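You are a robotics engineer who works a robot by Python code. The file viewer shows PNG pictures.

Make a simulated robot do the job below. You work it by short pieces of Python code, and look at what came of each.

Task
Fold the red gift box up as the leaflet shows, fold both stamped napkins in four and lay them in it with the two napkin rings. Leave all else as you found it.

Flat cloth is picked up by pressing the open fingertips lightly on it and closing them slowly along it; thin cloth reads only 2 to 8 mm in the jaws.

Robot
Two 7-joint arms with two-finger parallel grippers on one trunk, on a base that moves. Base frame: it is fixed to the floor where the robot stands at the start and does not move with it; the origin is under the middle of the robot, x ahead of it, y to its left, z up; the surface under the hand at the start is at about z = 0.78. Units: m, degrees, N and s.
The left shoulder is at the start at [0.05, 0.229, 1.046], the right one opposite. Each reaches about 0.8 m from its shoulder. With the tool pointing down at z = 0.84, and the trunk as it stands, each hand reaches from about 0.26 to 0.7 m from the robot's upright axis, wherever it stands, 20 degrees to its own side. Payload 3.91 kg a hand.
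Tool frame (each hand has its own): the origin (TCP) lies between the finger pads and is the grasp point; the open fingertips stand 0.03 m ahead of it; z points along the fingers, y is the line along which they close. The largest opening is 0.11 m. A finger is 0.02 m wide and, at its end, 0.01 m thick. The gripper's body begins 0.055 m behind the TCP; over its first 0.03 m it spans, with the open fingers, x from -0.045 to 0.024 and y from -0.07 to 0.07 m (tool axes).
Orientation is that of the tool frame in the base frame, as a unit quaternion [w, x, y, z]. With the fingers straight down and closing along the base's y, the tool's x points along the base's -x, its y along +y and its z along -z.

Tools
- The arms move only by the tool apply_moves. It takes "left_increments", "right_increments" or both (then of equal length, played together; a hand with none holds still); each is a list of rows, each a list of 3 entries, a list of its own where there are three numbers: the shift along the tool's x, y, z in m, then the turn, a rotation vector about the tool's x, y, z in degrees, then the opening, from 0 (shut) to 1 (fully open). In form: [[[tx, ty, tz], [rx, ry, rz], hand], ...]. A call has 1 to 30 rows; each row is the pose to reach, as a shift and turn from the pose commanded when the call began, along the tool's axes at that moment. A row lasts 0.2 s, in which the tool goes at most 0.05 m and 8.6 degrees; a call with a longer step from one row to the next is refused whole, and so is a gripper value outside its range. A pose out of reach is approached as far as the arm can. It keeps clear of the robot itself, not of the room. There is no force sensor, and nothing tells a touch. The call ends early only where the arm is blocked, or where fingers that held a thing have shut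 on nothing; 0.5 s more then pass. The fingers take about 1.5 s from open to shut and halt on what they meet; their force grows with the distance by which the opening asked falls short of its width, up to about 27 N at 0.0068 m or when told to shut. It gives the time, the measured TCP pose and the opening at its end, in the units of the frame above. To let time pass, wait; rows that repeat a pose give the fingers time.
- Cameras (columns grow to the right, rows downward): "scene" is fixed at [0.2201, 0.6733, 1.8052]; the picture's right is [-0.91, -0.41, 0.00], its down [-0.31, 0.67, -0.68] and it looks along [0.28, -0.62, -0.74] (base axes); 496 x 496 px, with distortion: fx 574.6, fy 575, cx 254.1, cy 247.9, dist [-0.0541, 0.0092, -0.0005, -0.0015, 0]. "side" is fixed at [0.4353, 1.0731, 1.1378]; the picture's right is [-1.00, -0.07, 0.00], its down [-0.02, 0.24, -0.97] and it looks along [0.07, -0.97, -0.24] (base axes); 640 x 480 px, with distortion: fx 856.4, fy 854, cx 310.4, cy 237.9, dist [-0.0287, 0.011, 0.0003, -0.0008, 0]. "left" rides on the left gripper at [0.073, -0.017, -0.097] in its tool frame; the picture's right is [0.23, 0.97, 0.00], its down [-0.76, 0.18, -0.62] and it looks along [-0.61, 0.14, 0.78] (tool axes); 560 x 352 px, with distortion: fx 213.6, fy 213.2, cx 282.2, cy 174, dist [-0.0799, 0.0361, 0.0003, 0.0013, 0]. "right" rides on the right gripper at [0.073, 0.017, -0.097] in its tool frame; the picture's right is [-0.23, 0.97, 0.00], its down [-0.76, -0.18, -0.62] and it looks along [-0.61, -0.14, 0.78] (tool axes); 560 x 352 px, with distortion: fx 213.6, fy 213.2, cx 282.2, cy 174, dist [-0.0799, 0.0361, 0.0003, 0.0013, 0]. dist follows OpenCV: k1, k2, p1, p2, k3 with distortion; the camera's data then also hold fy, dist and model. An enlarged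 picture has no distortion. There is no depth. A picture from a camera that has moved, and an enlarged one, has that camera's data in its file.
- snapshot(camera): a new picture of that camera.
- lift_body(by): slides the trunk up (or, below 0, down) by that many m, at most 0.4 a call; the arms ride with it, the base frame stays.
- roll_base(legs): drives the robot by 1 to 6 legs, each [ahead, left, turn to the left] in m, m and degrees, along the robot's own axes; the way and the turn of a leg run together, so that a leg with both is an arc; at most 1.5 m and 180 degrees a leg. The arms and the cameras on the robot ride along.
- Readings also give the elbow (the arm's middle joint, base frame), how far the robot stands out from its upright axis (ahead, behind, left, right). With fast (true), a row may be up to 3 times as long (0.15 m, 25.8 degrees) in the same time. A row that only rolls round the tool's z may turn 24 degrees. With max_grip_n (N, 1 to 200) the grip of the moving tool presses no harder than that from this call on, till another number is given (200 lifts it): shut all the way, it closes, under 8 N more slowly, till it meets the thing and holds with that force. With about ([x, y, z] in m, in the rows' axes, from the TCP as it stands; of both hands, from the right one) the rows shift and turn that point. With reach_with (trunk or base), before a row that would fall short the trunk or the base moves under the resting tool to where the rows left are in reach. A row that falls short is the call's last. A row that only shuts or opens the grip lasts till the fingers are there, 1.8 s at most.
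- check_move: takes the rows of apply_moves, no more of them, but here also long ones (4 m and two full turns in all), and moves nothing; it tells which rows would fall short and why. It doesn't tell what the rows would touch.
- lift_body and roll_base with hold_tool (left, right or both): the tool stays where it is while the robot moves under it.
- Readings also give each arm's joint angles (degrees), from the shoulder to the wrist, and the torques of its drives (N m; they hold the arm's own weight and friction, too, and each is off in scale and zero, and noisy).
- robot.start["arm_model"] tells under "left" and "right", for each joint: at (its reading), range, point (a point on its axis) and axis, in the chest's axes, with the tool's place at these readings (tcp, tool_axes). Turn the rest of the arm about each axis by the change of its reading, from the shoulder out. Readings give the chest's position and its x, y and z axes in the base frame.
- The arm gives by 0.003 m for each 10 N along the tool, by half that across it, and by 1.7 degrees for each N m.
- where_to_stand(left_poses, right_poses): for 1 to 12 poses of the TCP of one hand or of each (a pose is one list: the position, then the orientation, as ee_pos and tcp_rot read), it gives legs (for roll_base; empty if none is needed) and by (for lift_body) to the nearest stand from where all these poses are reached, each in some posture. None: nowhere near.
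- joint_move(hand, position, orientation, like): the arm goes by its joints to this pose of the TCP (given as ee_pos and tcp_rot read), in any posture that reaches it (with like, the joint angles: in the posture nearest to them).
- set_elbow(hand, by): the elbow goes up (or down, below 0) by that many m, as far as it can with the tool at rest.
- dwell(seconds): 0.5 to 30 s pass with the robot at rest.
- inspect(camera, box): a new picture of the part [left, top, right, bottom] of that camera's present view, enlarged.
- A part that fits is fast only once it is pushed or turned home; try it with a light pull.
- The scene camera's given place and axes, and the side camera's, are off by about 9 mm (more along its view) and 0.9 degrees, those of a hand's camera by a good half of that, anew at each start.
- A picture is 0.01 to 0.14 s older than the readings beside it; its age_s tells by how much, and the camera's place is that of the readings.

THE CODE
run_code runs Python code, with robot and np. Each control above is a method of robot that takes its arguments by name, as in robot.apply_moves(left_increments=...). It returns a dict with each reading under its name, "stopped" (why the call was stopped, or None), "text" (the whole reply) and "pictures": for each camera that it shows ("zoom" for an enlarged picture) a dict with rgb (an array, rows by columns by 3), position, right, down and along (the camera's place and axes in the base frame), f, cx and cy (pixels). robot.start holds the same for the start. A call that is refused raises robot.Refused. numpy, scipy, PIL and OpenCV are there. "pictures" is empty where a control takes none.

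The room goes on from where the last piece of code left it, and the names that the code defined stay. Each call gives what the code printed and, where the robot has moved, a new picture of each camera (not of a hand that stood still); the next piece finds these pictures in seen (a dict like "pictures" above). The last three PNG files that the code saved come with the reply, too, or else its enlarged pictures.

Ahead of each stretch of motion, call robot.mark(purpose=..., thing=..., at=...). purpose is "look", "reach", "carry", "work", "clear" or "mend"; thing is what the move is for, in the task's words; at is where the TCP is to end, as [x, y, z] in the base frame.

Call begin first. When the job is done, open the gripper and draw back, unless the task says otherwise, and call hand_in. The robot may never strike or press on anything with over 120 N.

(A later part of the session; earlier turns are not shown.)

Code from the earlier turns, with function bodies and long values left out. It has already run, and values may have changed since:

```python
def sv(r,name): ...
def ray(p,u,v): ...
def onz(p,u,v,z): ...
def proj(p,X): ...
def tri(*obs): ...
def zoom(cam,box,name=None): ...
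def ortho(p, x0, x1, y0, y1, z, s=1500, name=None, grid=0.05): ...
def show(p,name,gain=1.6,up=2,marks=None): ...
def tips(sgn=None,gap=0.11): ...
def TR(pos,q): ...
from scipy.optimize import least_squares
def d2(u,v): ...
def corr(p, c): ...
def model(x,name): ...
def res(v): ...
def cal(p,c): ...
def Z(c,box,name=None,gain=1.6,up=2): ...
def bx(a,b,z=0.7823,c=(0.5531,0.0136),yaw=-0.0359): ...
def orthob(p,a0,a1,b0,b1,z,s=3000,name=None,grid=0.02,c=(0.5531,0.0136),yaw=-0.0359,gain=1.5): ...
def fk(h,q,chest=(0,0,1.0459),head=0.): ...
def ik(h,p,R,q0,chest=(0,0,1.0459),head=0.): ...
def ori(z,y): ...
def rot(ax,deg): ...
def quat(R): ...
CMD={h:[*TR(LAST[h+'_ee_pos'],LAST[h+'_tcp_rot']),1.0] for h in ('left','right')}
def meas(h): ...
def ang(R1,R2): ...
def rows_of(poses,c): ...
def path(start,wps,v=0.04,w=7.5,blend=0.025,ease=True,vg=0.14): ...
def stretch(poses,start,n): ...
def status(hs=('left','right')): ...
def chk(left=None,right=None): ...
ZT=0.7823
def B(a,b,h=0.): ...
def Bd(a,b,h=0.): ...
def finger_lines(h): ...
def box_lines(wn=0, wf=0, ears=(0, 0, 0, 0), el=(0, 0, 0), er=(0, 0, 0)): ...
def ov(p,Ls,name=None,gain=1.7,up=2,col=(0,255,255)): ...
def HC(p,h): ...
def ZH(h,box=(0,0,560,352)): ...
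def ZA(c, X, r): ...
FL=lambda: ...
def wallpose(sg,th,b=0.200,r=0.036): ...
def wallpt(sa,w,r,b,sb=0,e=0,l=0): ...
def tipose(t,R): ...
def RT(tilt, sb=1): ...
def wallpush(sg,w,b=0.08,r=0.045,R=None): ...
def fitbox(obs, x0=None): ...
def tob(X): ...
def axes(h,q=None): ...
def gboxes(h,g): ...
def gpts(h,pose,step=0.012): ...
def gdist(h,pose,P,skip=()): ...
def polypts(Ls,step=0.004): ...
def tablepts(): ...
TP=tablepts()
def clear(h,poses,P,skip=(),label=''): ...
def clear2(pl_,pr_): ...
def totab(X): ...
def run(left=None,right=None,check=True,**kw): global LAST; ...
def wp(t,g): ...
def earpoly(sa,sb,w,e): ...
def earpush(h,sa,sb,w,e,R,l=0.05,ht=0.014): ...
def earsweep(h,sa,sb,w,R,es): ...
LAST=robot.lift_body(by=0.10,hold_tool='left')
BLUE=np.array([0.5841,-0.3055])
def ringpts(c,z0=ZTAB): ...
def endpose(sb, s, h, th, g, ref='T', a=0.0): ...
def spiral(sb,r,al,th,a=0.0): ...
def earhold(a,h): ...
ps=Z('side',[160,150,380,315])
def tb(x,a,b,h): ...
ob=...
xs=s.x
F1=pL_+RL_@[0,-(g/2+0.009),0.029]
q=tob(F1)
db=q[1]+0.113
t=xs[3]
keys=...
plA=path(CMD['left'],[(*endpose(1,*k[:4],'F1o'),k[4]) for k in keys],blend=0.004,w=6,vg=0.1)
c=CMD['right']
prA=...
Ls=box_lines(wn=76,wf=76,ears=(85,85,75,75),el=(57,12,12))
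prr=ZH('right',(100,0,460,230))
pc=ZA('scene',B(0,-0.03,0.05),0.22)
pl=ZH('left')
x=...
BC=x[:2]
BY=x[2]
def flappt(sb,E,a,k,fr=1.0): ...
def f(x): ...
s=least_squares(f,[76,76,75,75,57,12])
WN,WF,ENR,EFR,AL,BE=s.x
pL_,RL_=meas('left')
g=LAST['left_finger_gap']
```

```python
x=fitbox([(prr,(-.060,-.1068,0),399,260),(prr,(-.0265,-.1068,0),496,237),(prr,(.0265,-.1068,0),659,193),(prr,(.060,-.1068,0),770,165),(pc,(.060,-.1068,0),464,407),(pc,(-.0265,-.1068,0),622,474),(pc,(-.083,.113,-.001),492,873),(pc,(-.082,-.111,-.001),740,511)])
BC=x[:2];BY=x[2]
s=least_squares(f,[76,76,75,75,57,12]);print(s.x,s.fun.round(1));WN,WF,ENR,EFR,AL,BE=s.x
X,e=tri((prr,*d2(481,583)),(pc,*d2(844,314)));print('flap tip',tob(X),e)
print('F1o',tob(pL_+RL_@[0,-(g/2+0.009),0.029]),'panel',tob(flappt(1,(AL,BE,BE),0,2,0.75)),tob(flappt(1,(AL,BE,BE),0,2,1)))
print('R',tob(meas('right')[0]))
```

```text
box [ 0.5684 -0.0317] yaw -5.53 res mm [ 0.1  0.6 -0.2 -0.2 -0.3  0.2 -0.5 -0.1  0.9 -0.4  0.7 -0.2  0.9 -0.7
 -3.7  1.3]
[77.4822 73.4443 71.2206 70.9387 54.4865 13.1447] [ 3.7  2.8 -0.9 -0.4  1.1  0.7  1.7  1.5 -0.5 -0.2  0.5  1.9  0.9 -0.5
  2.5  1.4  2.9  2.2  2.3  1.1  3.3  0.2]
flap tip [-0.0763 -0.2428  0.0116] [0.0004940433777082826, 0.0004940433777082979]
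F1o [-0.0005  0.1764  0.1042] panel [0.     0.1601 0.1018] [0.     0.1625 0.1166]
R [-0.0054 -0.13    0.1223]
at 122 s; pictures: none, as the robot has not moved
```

```python
BY=np.radians(-5.9);BC=BC+[0.0007,0]
RD=ori((0,0,-1),Bd(0,1,0));RK=rot([0,0,1],-90)@RD
def earhold(a,h,ac=0.0): return (B(ac,-0.1305,h+0.0027+0.03),RK,2*(a-0.008)/0.11)
prA=path(CMD['right'],[(*earhold(0.0355,0.072,0.002),0.012),(*earhold(0.0352,0.0645,0.002),0.005),(*earhold(0.0282,0.0575,0.001),0.004),(*earhold(0.0208,0.0497),0.004),(*earhold(0.0195,0.0405),0.004)],blend=0.002,vg=0.07)
robot.mark(purpose='work',thing='red gift box',at=[float(x) for x in prA[-1][0]])
run(right=prA);status(['right'])
Ls=box_lines(wn=88,wf=88,ears=(85,85,ENR,EFR),el=(AL,BE,BE),er=(4,0,0))
prr=ZH('right',(100,0,460,230));ov(prr,Ls,'z1.png');pc=ZA('scene',B(0,0.0,0.05),0.19);ov(pc,Ls,'z3.png');pl=ZH('left');ov(pl,Ls,'z2.png');
```

```text
right pos [ 0.5563 -0.1634  0.8646] err mm [ 0.7 -1.9  9.1] ang 0.8 gap 0.0216 q [99.3, 42.6, -105.4, 110.4, -87.4, 79.5, -17.4] tq [4.25, -2.29, 1.07, 2.52, 0.66, -1.44, 0.14] elb [0.42, -0.4241, 1.109]
t 124.7 chest [0.13, -0.0001, 1.0757] base [0.1314, 0.0019, -0.0]
at 125 s; pictures: scene, right, side, z1.png, z3.png, z2.png
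```

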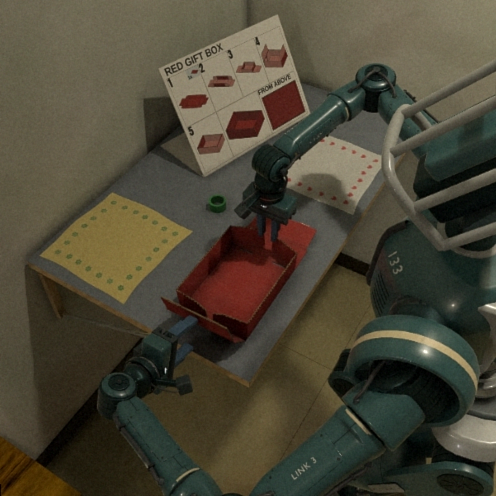

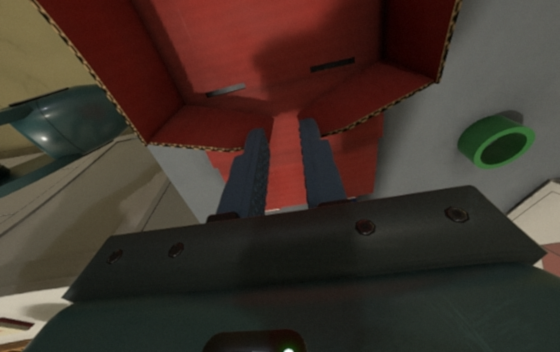

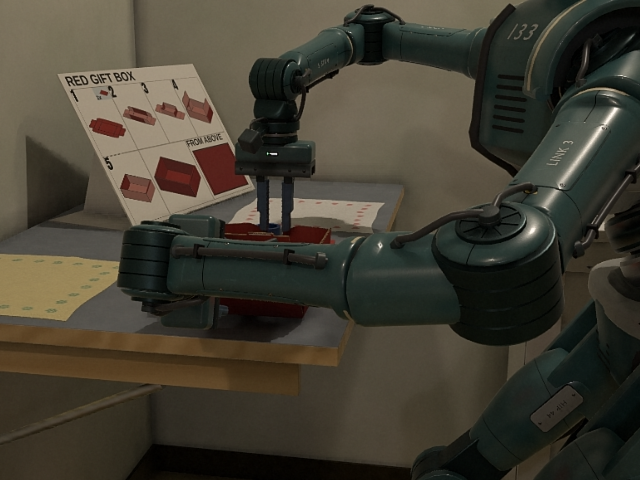

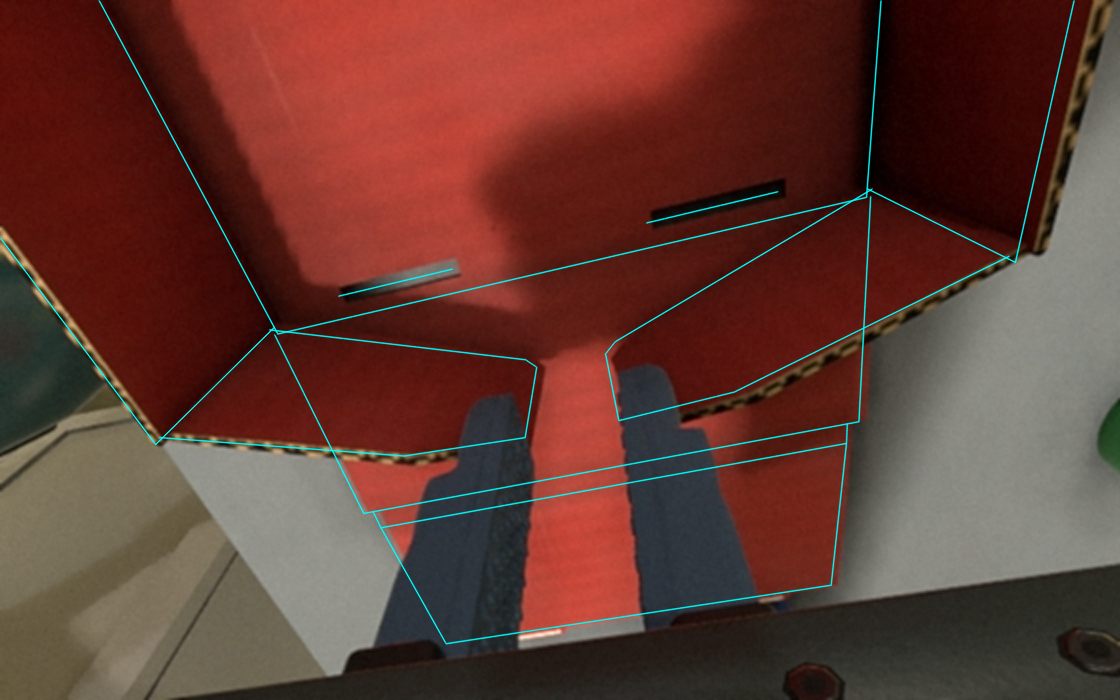

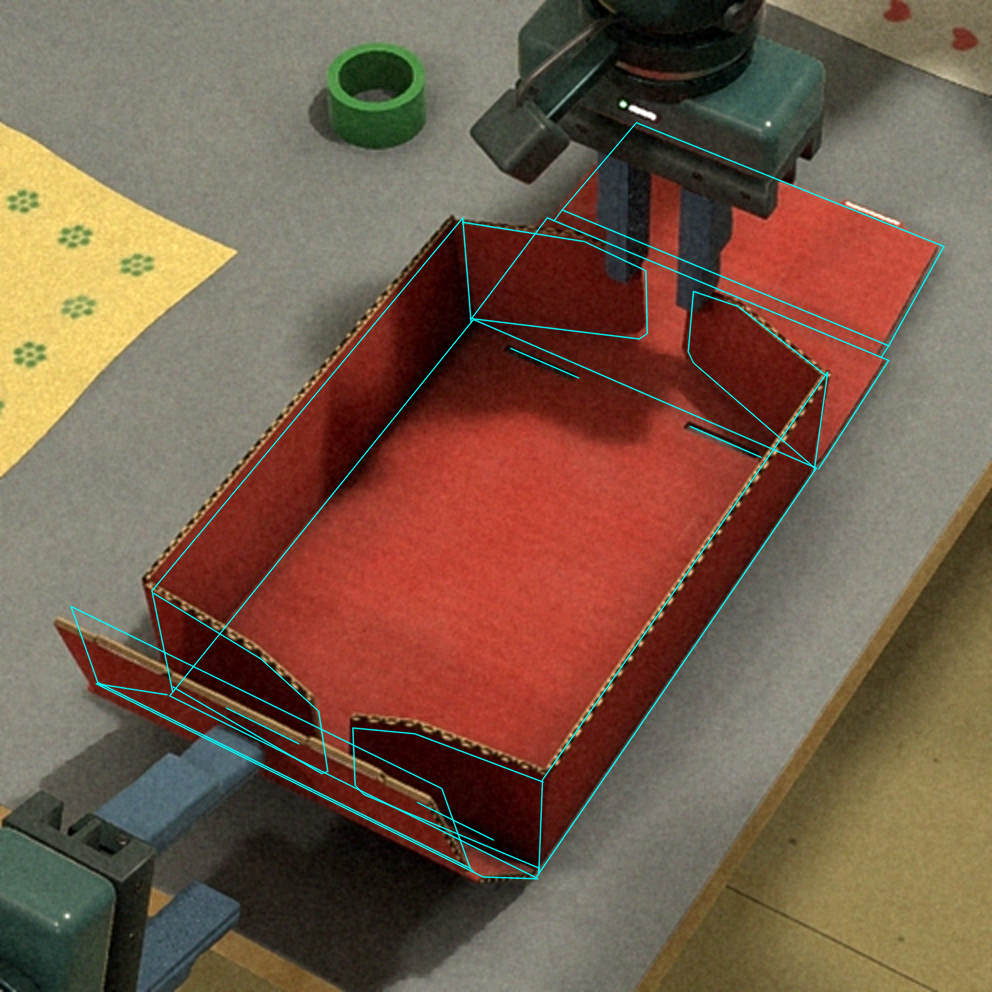

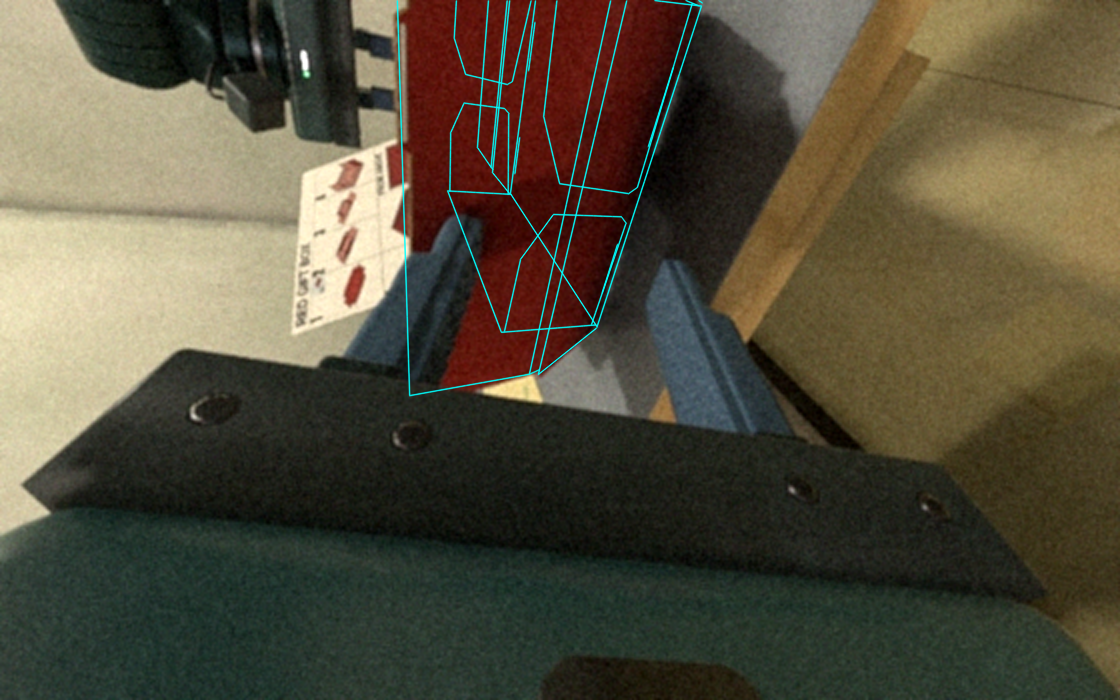

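```python
BC=BC+Bd(0.0012,0,0)[:2]
def rollpose(sb,al,ph,th,g,rho=0.04,a=0.0):
    d=lambda t:np.array([-np.cos(np.radians(t)),np.sin(np.radians(t))])
    P=np.array([0,-0.0012])+0.064*d(al)+0.007*d(al+ph/2)+rho*d(al+ph);n=d(al+ph-90)
    pw=al+ph-90;P=P+n*(0.00125+max(0,0.009*np.sin(np.radians(th-pw))))
    o=np.array([np.sin(np.radians(th)),np.cos(np.radians(th))]);F2=P-o*g
    return endpose(sb,F2[0],F2[1],th,g,'F2',a),F2
st=[(52,26,21,0.058,0.043),(65,26,21,0.058,0.042),(78,26,21,0.058,0.041),(89,27,21,0.058,0.0405),(89.5,50,38,0.059,0.040),(89.5,75,55,0.0565,0.040),(89.5,100,72,0.0515,0.040),(89.5,125,90,0.0425,0.04),(89.5,150,90,0.0305,0.04),(89.5,165,90,0.021,0.04)]
for k in st: print(k,rollpose(1,*k)[1])
pl3=path(CMD['left'],[(*rollpose(1,*k)[0],0.009) for k in st[:5]],blend=0.002,w=5,vg=0.07)
clear('left',pl3,TP)
robot.mark(purpose='work',thing='red gift box',at=[float(x) for x in pl3[-1][0]])
run(left=pl3);status()
Ls=box_lines(wn=88,wf=87,ears=(90,90,ENR,EFR),el=(90,25,25),er=(4,0,0))
prr=ZH('right',(100,0,460,230));ov(prr,Ls,'z1.png');pl=ZH('left');ov(pl,Ls,'z2.png');pc=ZA('scene',B(0,0.0,0.05),0.19);ov(pc,Ls,'z3.png');
```

```text
(52, 26, 21, 0.058, 0.043) [-0.0781  0.0422]
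(65, 26, 21, 0.058, 0.042) [-0.0529  0.0516]
(78, 26, 21, 0.058, 0.041) [-0.0263  0.0546]
(89, 27, 21, 0.058, 0.0405) [-0.0038  0.0524]
(89.5, 50, 38, 0.059, 0.04) [-0.0044  0.0496]
(89.5, 75, 55, 0.0565, 0.04) [-0.0044  0.0479]
(89.5, 100, 72, 0.0515, 0.04) [-0.0046  0.0461]
(89.5, 125, 90, 0.0425, 0.04) [-0.0032  0.0445]
(89.5, 150, 90, 0.0305, 0.04) [-0.0029  0.0308]
(89.5, 165, 90, 0.021, 0.04) [-0.0027  0.0256]
 min 35.4 mm row 1 / 15 tip+ at [-0.012  0.189 -0.002]
left pos [0.5822 0.092  0.8746] err mm [-0.7  1.6  1. ] ang 0.5 gap 0.0587 q [63.9, 48.6, -70.5, 99.3, 116.2, -59.6, 30.0] tq [16.72, -0.28, 6.84, 2.04, 0.73, 0.35, 0.1] elb [0.3801, 0.4491, 0.9849]
right pos [ 0.5563 -0.1637  0.8642] err mm [ 0.7 -2.2  8.7] ang 0.9 gap 0.022 q [99.3, 42.6, -105.5, 110.4, -87.4, 79.6, -17.4] tq [5.05, -1.87, 1.93, 2.44, 0.84, -1.72, 0.08] elb [0.4209, -0.424, 1.1091]
t 127.9 chest [0.1301, 0.0, 1.0757] base [0.1315, 0.002, -0.0]
at 128 s; pictures: scene, left, side, z1.png, z2.png, z3.png
```

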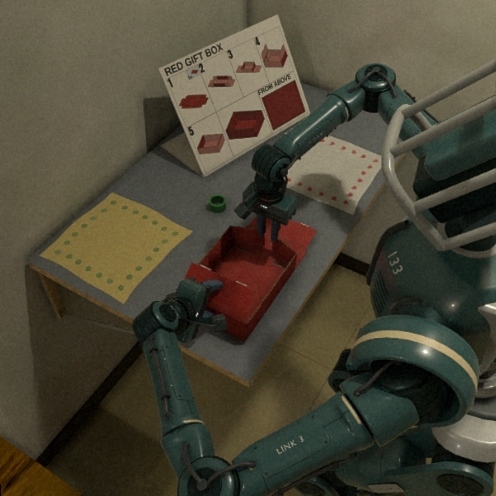

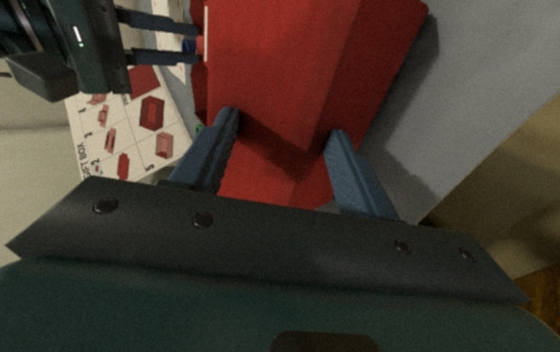

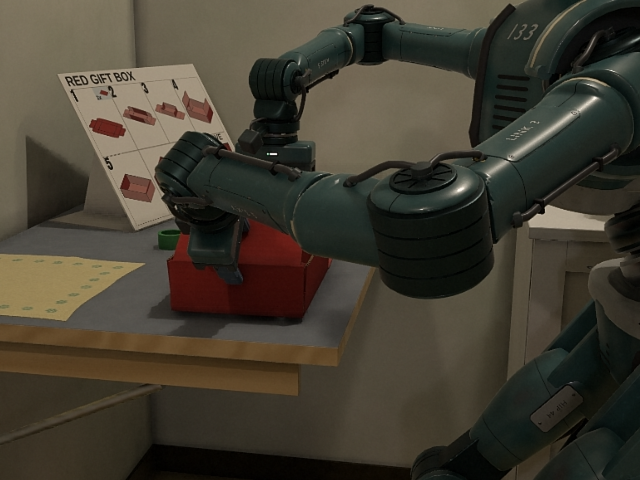

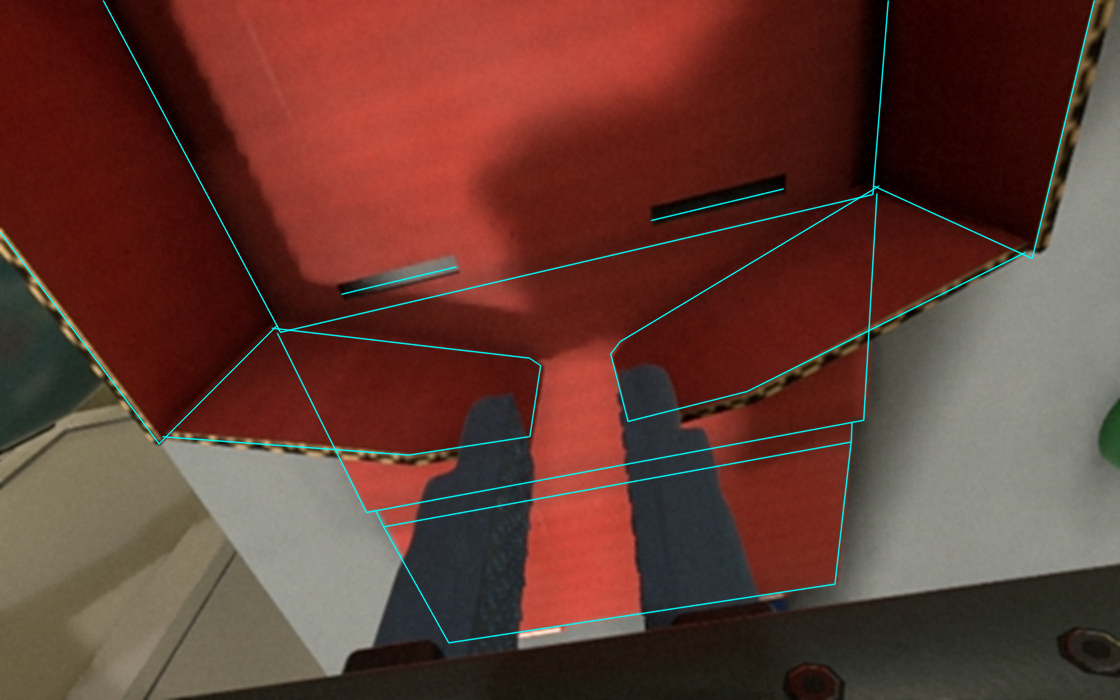

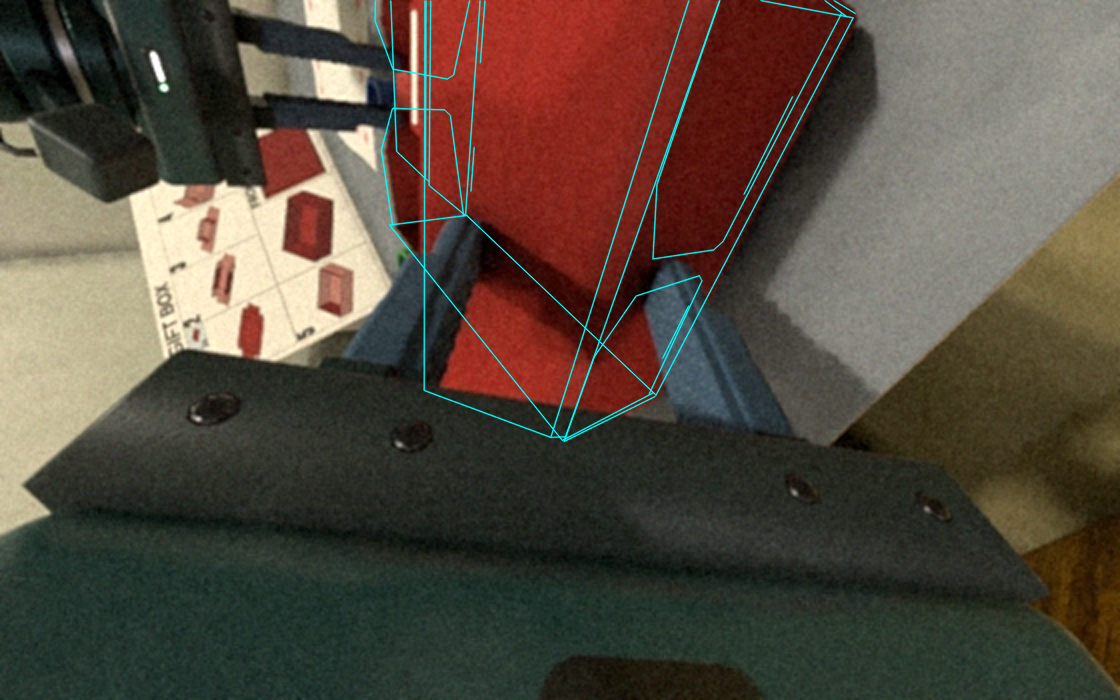

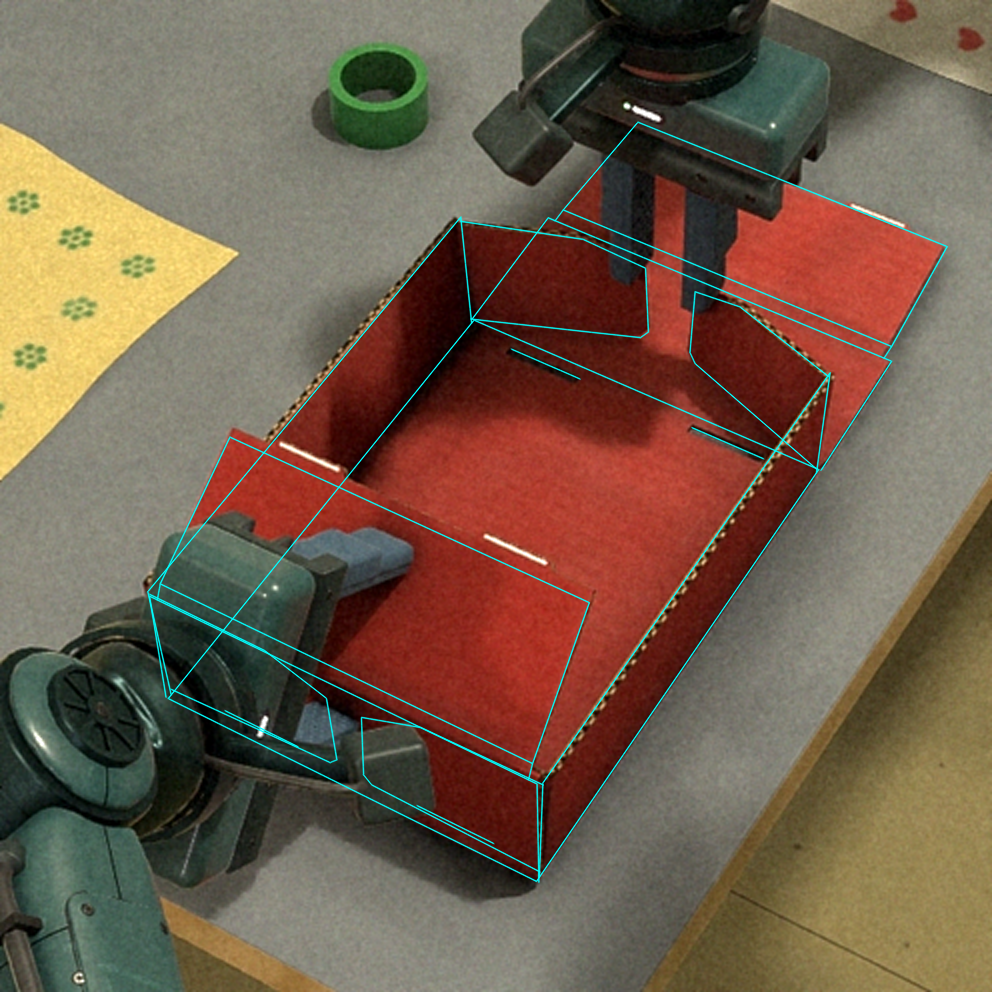

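```python
pl3=path(CMD['left'],[(*rollpose(1,*k)[0],0.008) for k in st[5:7]]+[(*rollpose(1,89.5,112,81,0.0475,0.04)[0],0.008)],blend=0.002,w=5,vg=0.07)
robot.mark(purpose='work',thing='red gift box',at=[float(x) for x in pl3[-1][0]])
run(left=pl3);status()
Ls=box_lines(wn=88,wf=87,ears=(90,90,ENR,EFR),el=(90,56,56),er=(4,0,0))
ps=Z('side',[145,200,355,358]);ov(ps,[],'z1.png',gain=2.0);pl=ZH('left');ov(pl,Ls,'z2.png');pc=ZA('scene',B(-0.02,0.07,0.05),0.12);ov(pc,Ls,'z3.png');
```

```text
left pos [0.5798 0.0688 0.8639] err mm [-0.6  2.8  2.4] ang 0.7 gap 0.049 q [85.1, 30.9, -88.1, 100.0, 89.5, -81.7, 63.0] tq [17.26, -2.44, 7.03, 1.53, 0.96, 1.03, 0.13] elb [0.456, 0.3719, 1.052]
right pos [ 0.5563 -0.1629  0.8646] err mm [ 0.7 -1.4  9.1] ang 0.8 gap 0.022 q [99.4, 42.5, -105.4, 110.4, -87.3, 79.6, -17.4] tq [4.6, -1.74, 1.21, 2.23, 0.73, -1.36, 0.11] elb [0.4209, -0.424, 1.1091]
t 130.2 chest [0.1299, 0.0003, 1.0751] base [0.1315, 0.002, -0.0]
at 130 s; pictures: scene, left, side, z1.png, z2.png, z3.png
```

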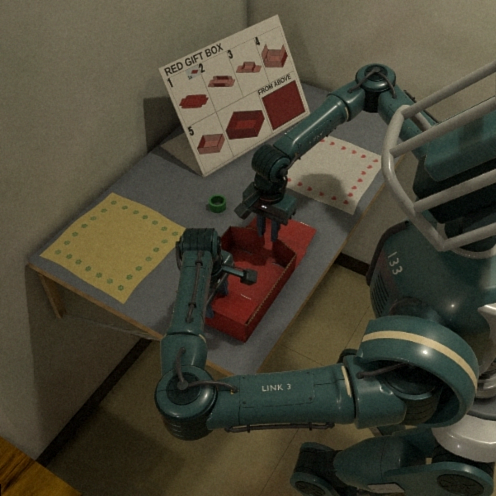

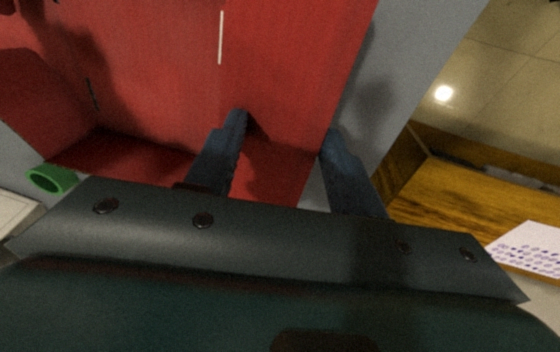

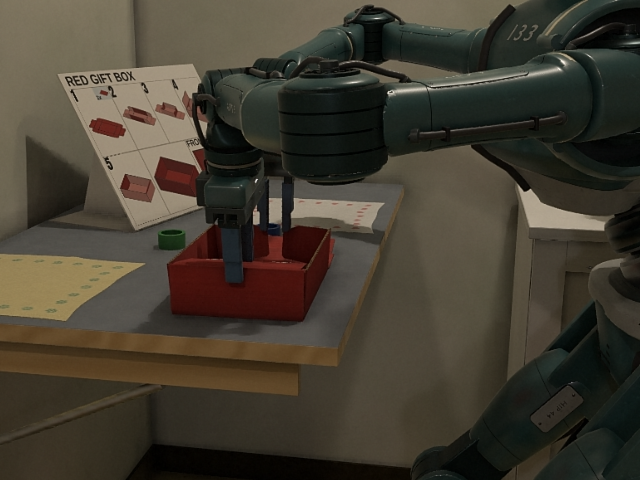

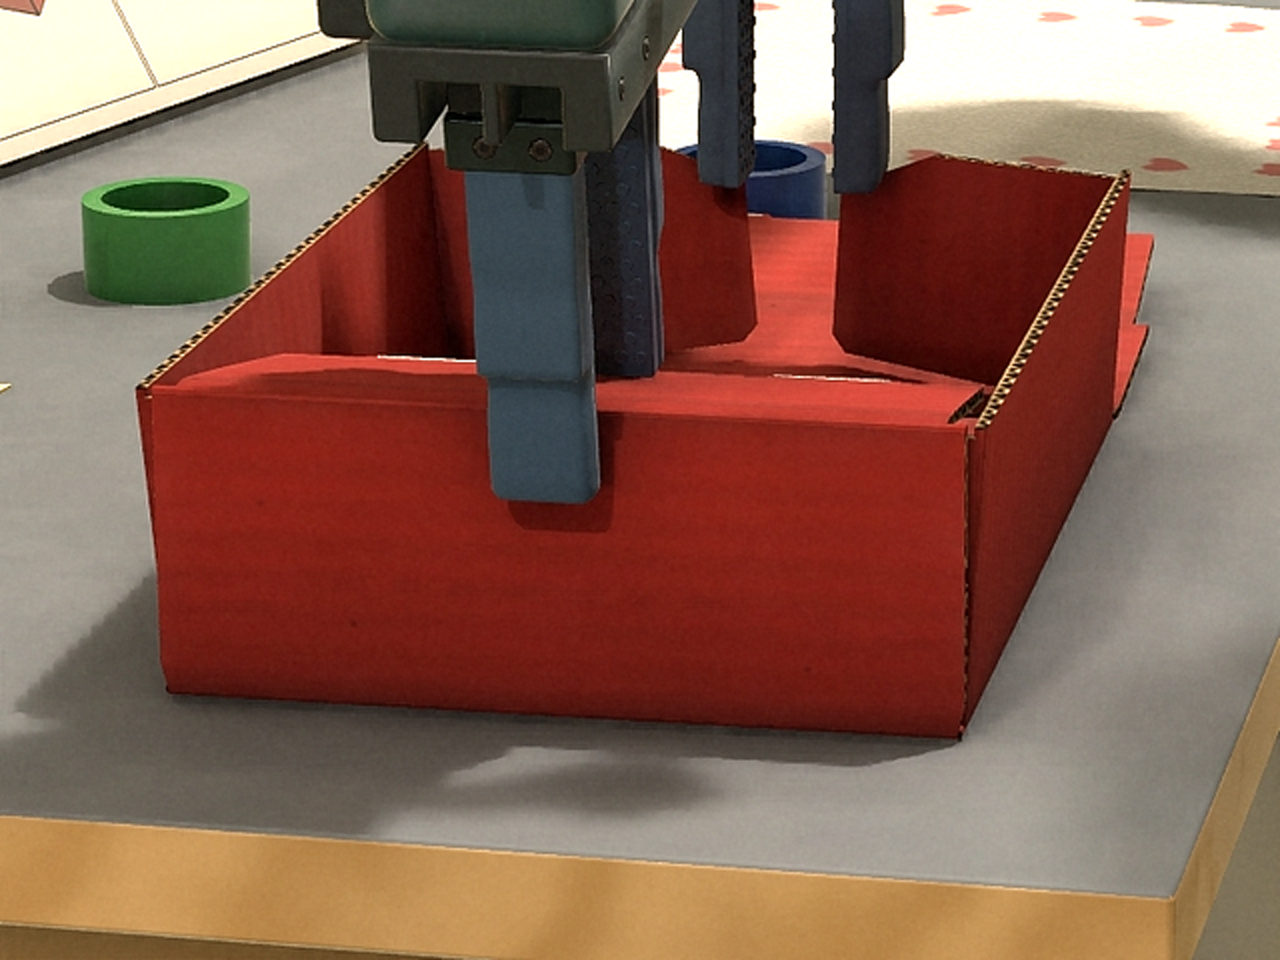

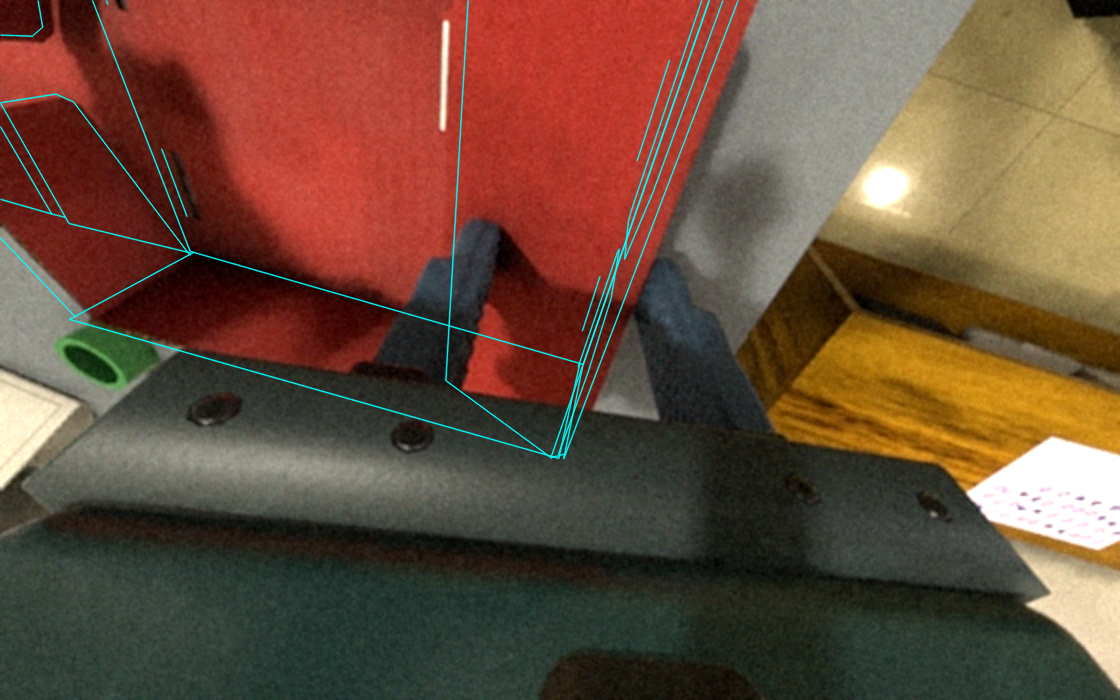

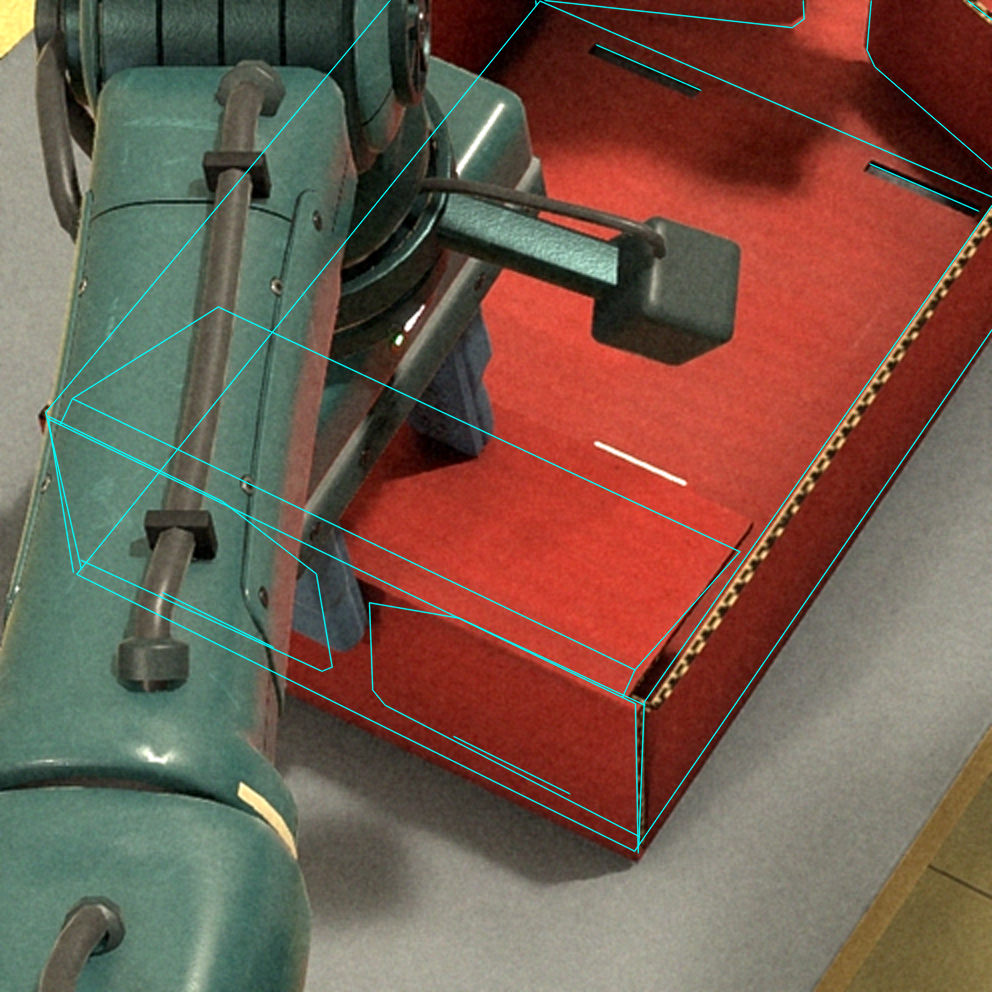

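```python
import inspect as _i
status()
print(st)
print(BC,BY,ZT)
```

```text
left pos [0.5798 0.0688 0.8639] err mm [-0.6  2.8  2.4] ang 0.7 gap 0.049 q [85.1, 30.9, -88.1, 100.0, 89.5, -81.7, 63.0] tq [17.26, -2.44, 7.03, 1.53, 0.96, 1.03, 0.13] elb [0.456, 0.3719, 1.052]
right pos [ 0.5563 -0.1629  0.8646] err mm [ 0.7 -1.4  9.1] ang 0.8 gap 0.022 q [99.4, 42.5, -105.4, 110.4, -87.3, 79.6, -17.4] tq [4.6, -1.74, 1.21, 2.23, 0.73, -1.36, 0.11] elb [0.4209, -0.424, 1.1091]
t 130.2 chest [0.1299, 0.0003, 1.0751] base [0.1315, 0.002, -0.0]
[(52, 26, 21, 0.058, 0.043), (65, 26, 21, 0.058, 0.042), (78, 26, 21, 0.058, 0.041), (89, 27, 21, 0.058, 0.0405), (89.5, 50, 38, 0.059, 0.04), (89.5, 75, 55, 0.0565, 0.04), (89.5, 100, 72, 0.0515, 0.04), (89.5, 125, 90, 0.0425, 0.04), (89.5, 150, 90, 0.0305, 0.04), (89.5, 165, 90, 0.021, 0.04)]
[ 0.5703 -0.0318] -0.10297442586766545 0.7823
at 130 s; pictures: none, as the robot has not moved
```

```python
X=B(0,0.09,0.05)
p1=ZA('side',X,0.09);ov(p1,[], 'a.png',gain=1.6,up=2)
p2=ZA('scene',X,0.12);ov(p2,[], 'b.png',gain=1.6,up=2)
p3=ZH('left');ov(p3,box_lines(88,88,(90,90,90,90),(89.5,52,52),(5,0,0)),'c.png',gain=1.5,up=2)
```

```text
at 130 s; pictures: a.png, b.png, c.png
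```

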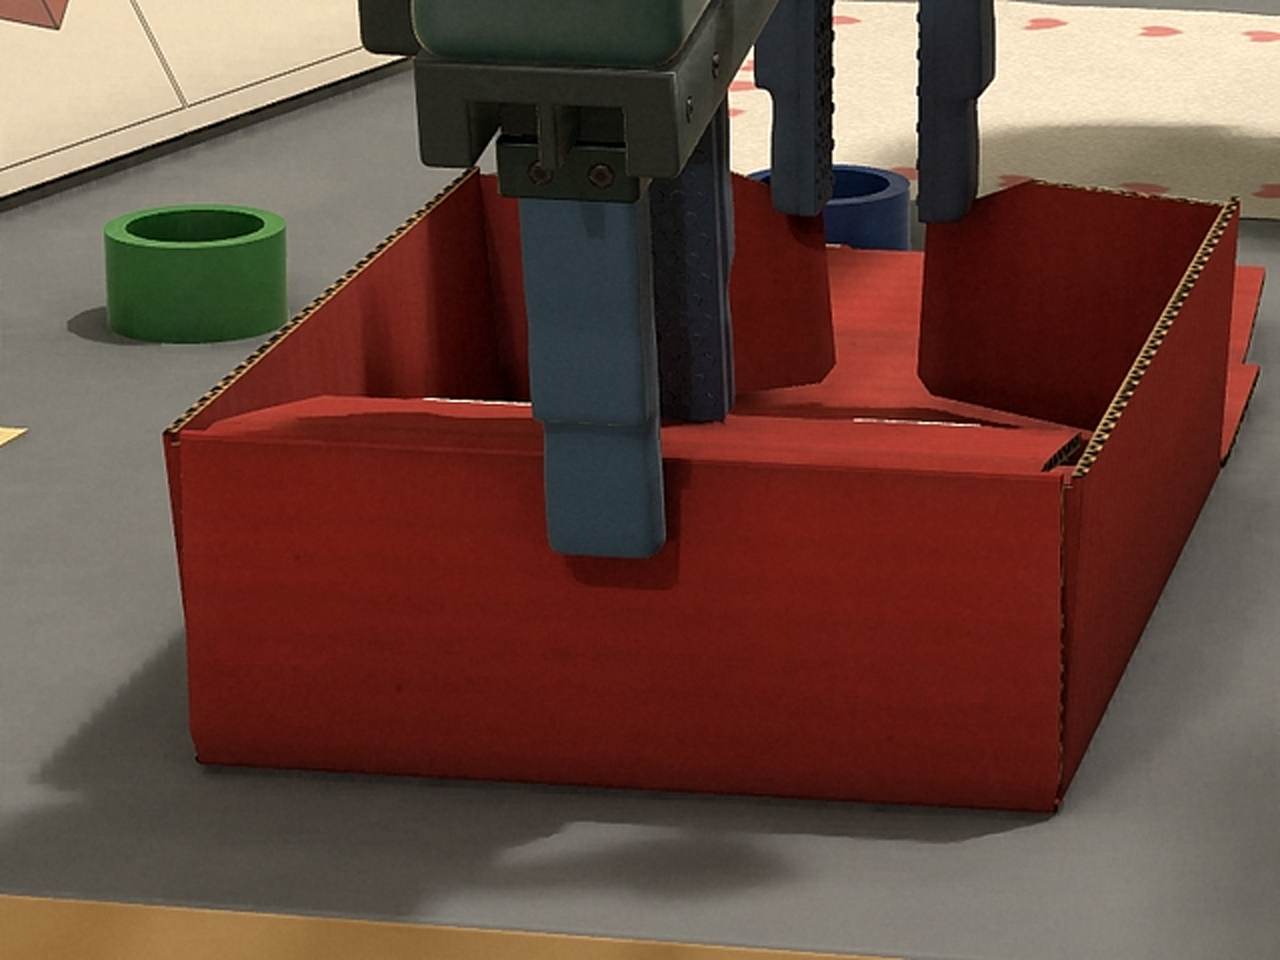

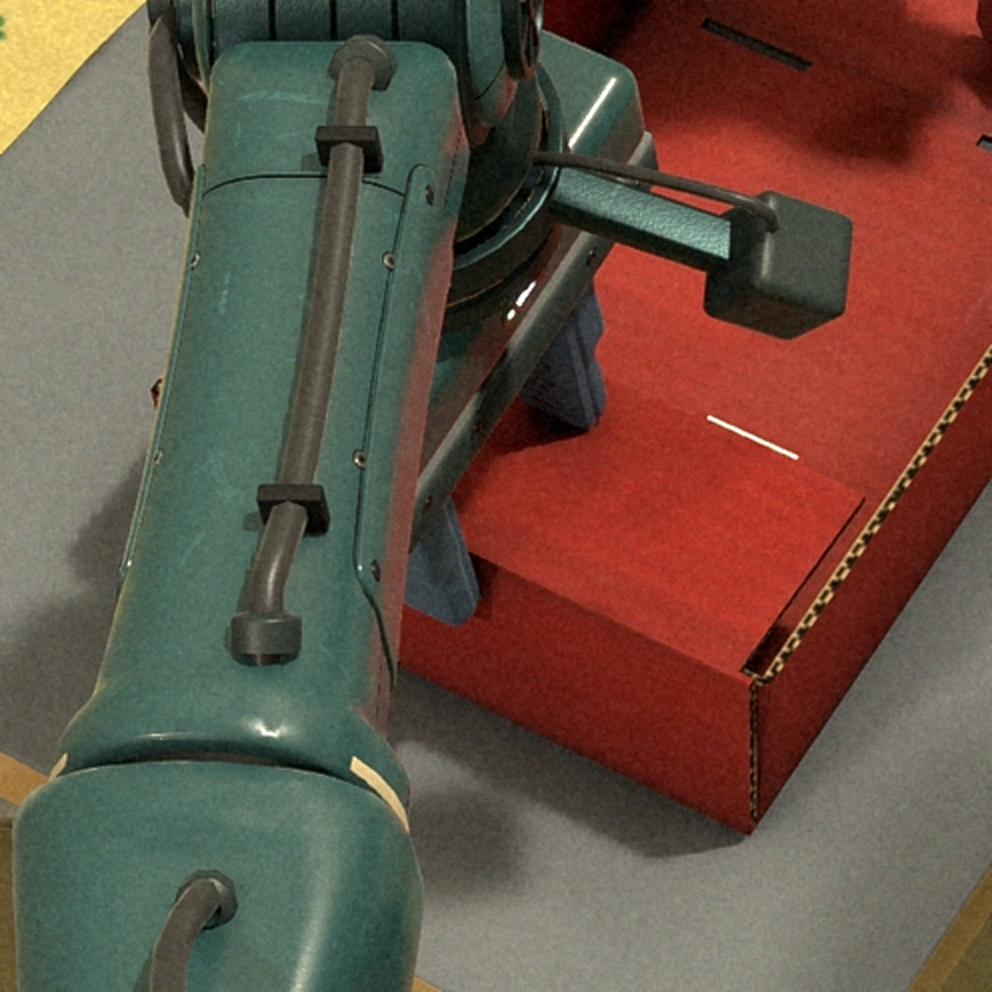

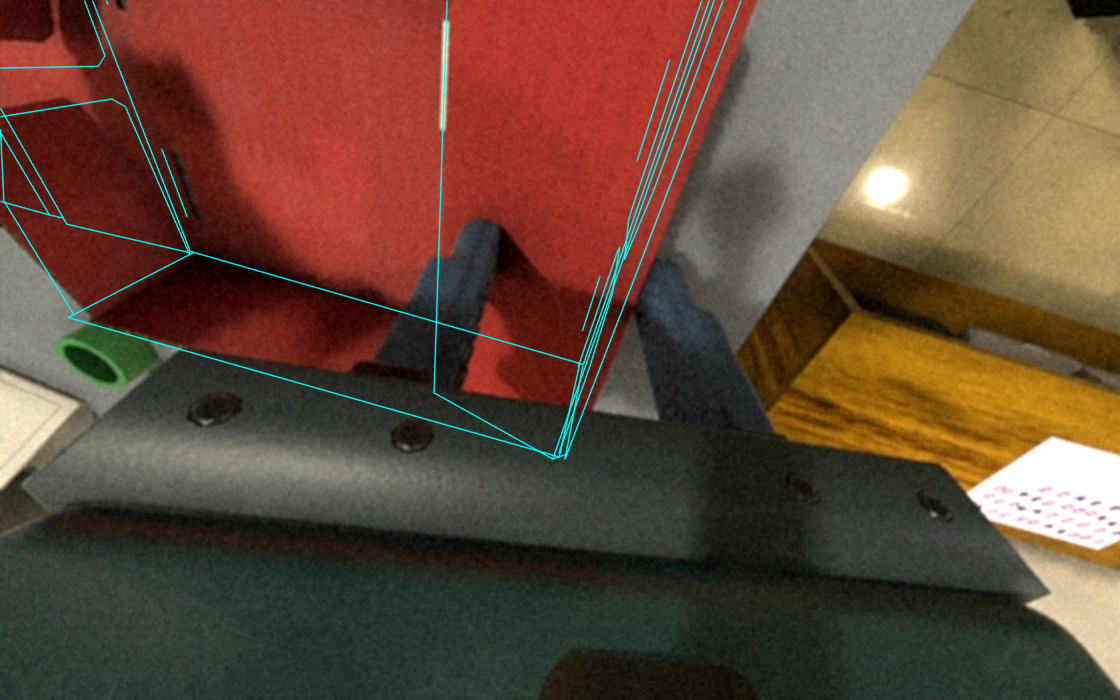

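```python
def shf(ps,da=0,db=0,dh=0): return (ps[0]+Bd(da,db,dh),ps[1],ps[2])
keys=[(89.5,125,90,0.0425,0.04),(89.5,137,90,0.0372,0.04),(89.5,150,90,0.0305,0.04)]
wps=[shf(rollpose(1,*k)[0],db=0.002)+(0.008,) for k in keys]
for k in keys: print(rollpose(1,*k)[1].round(4))
P=path(CMD['left'],wps,w=4,blend=0.003,vg=0.05)
print(len(P))
robot.mark(purpose='work',thing='inner wall of the gift box, left end',at=list(map(float,P[-1][0])))
run(left=P);status()
X=B(0,0.09,0.05)
p1=ZA('side',X,0.09);ov(p1,[], 'a.png',gain=1.6,up=2)
p2=ZA('scene',X,0.12);ov(p2,[], 'b.png',gain=1.6,up=2)
p3=ZH('right');ov(p3,box_lines(88,88,(90,90,90,90),(89.5,75,75),(5,0,0)),'c.png',gain=1.5,up=2)
```

```text
[-0.0032  0.0445]
[-0.0028  0.0373]
[-0.0029  0.0308]
6
left pos [0.5806 0.072  0.8483] err mm [-0.2  1.7  5.2] ang 0.6 gap 0.0324 q [86.3, 26.2, -92.1, 97.6, 85.9, -86.9, 65.9] tq [13.77, -1.89, 5.75, 0.97, 0.46, 1.6, 0.05] elb [0.4671, 0.349, 1.0559]
right pos [ 0.5561 -0.1632  0.8643] err mm [ 0.5 -1.7  8.8] ang 0.8 gap 0.0216 q [99.3, 42.5, -105.4, 110.2, -87.1, 79.7, -17.5] tq [5.12, -2.2, 1.71, 2.0, 0.52, -1.55, 0.08] elb [0.4209, -0.424, 1.1091]
t 131.9 chest [0.1294, 0.0003, 1.0751] base [0.1314, 0.002, -0.0]
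at 132 s; pictures: scene, left, side, a.png, b.png, c.png
```

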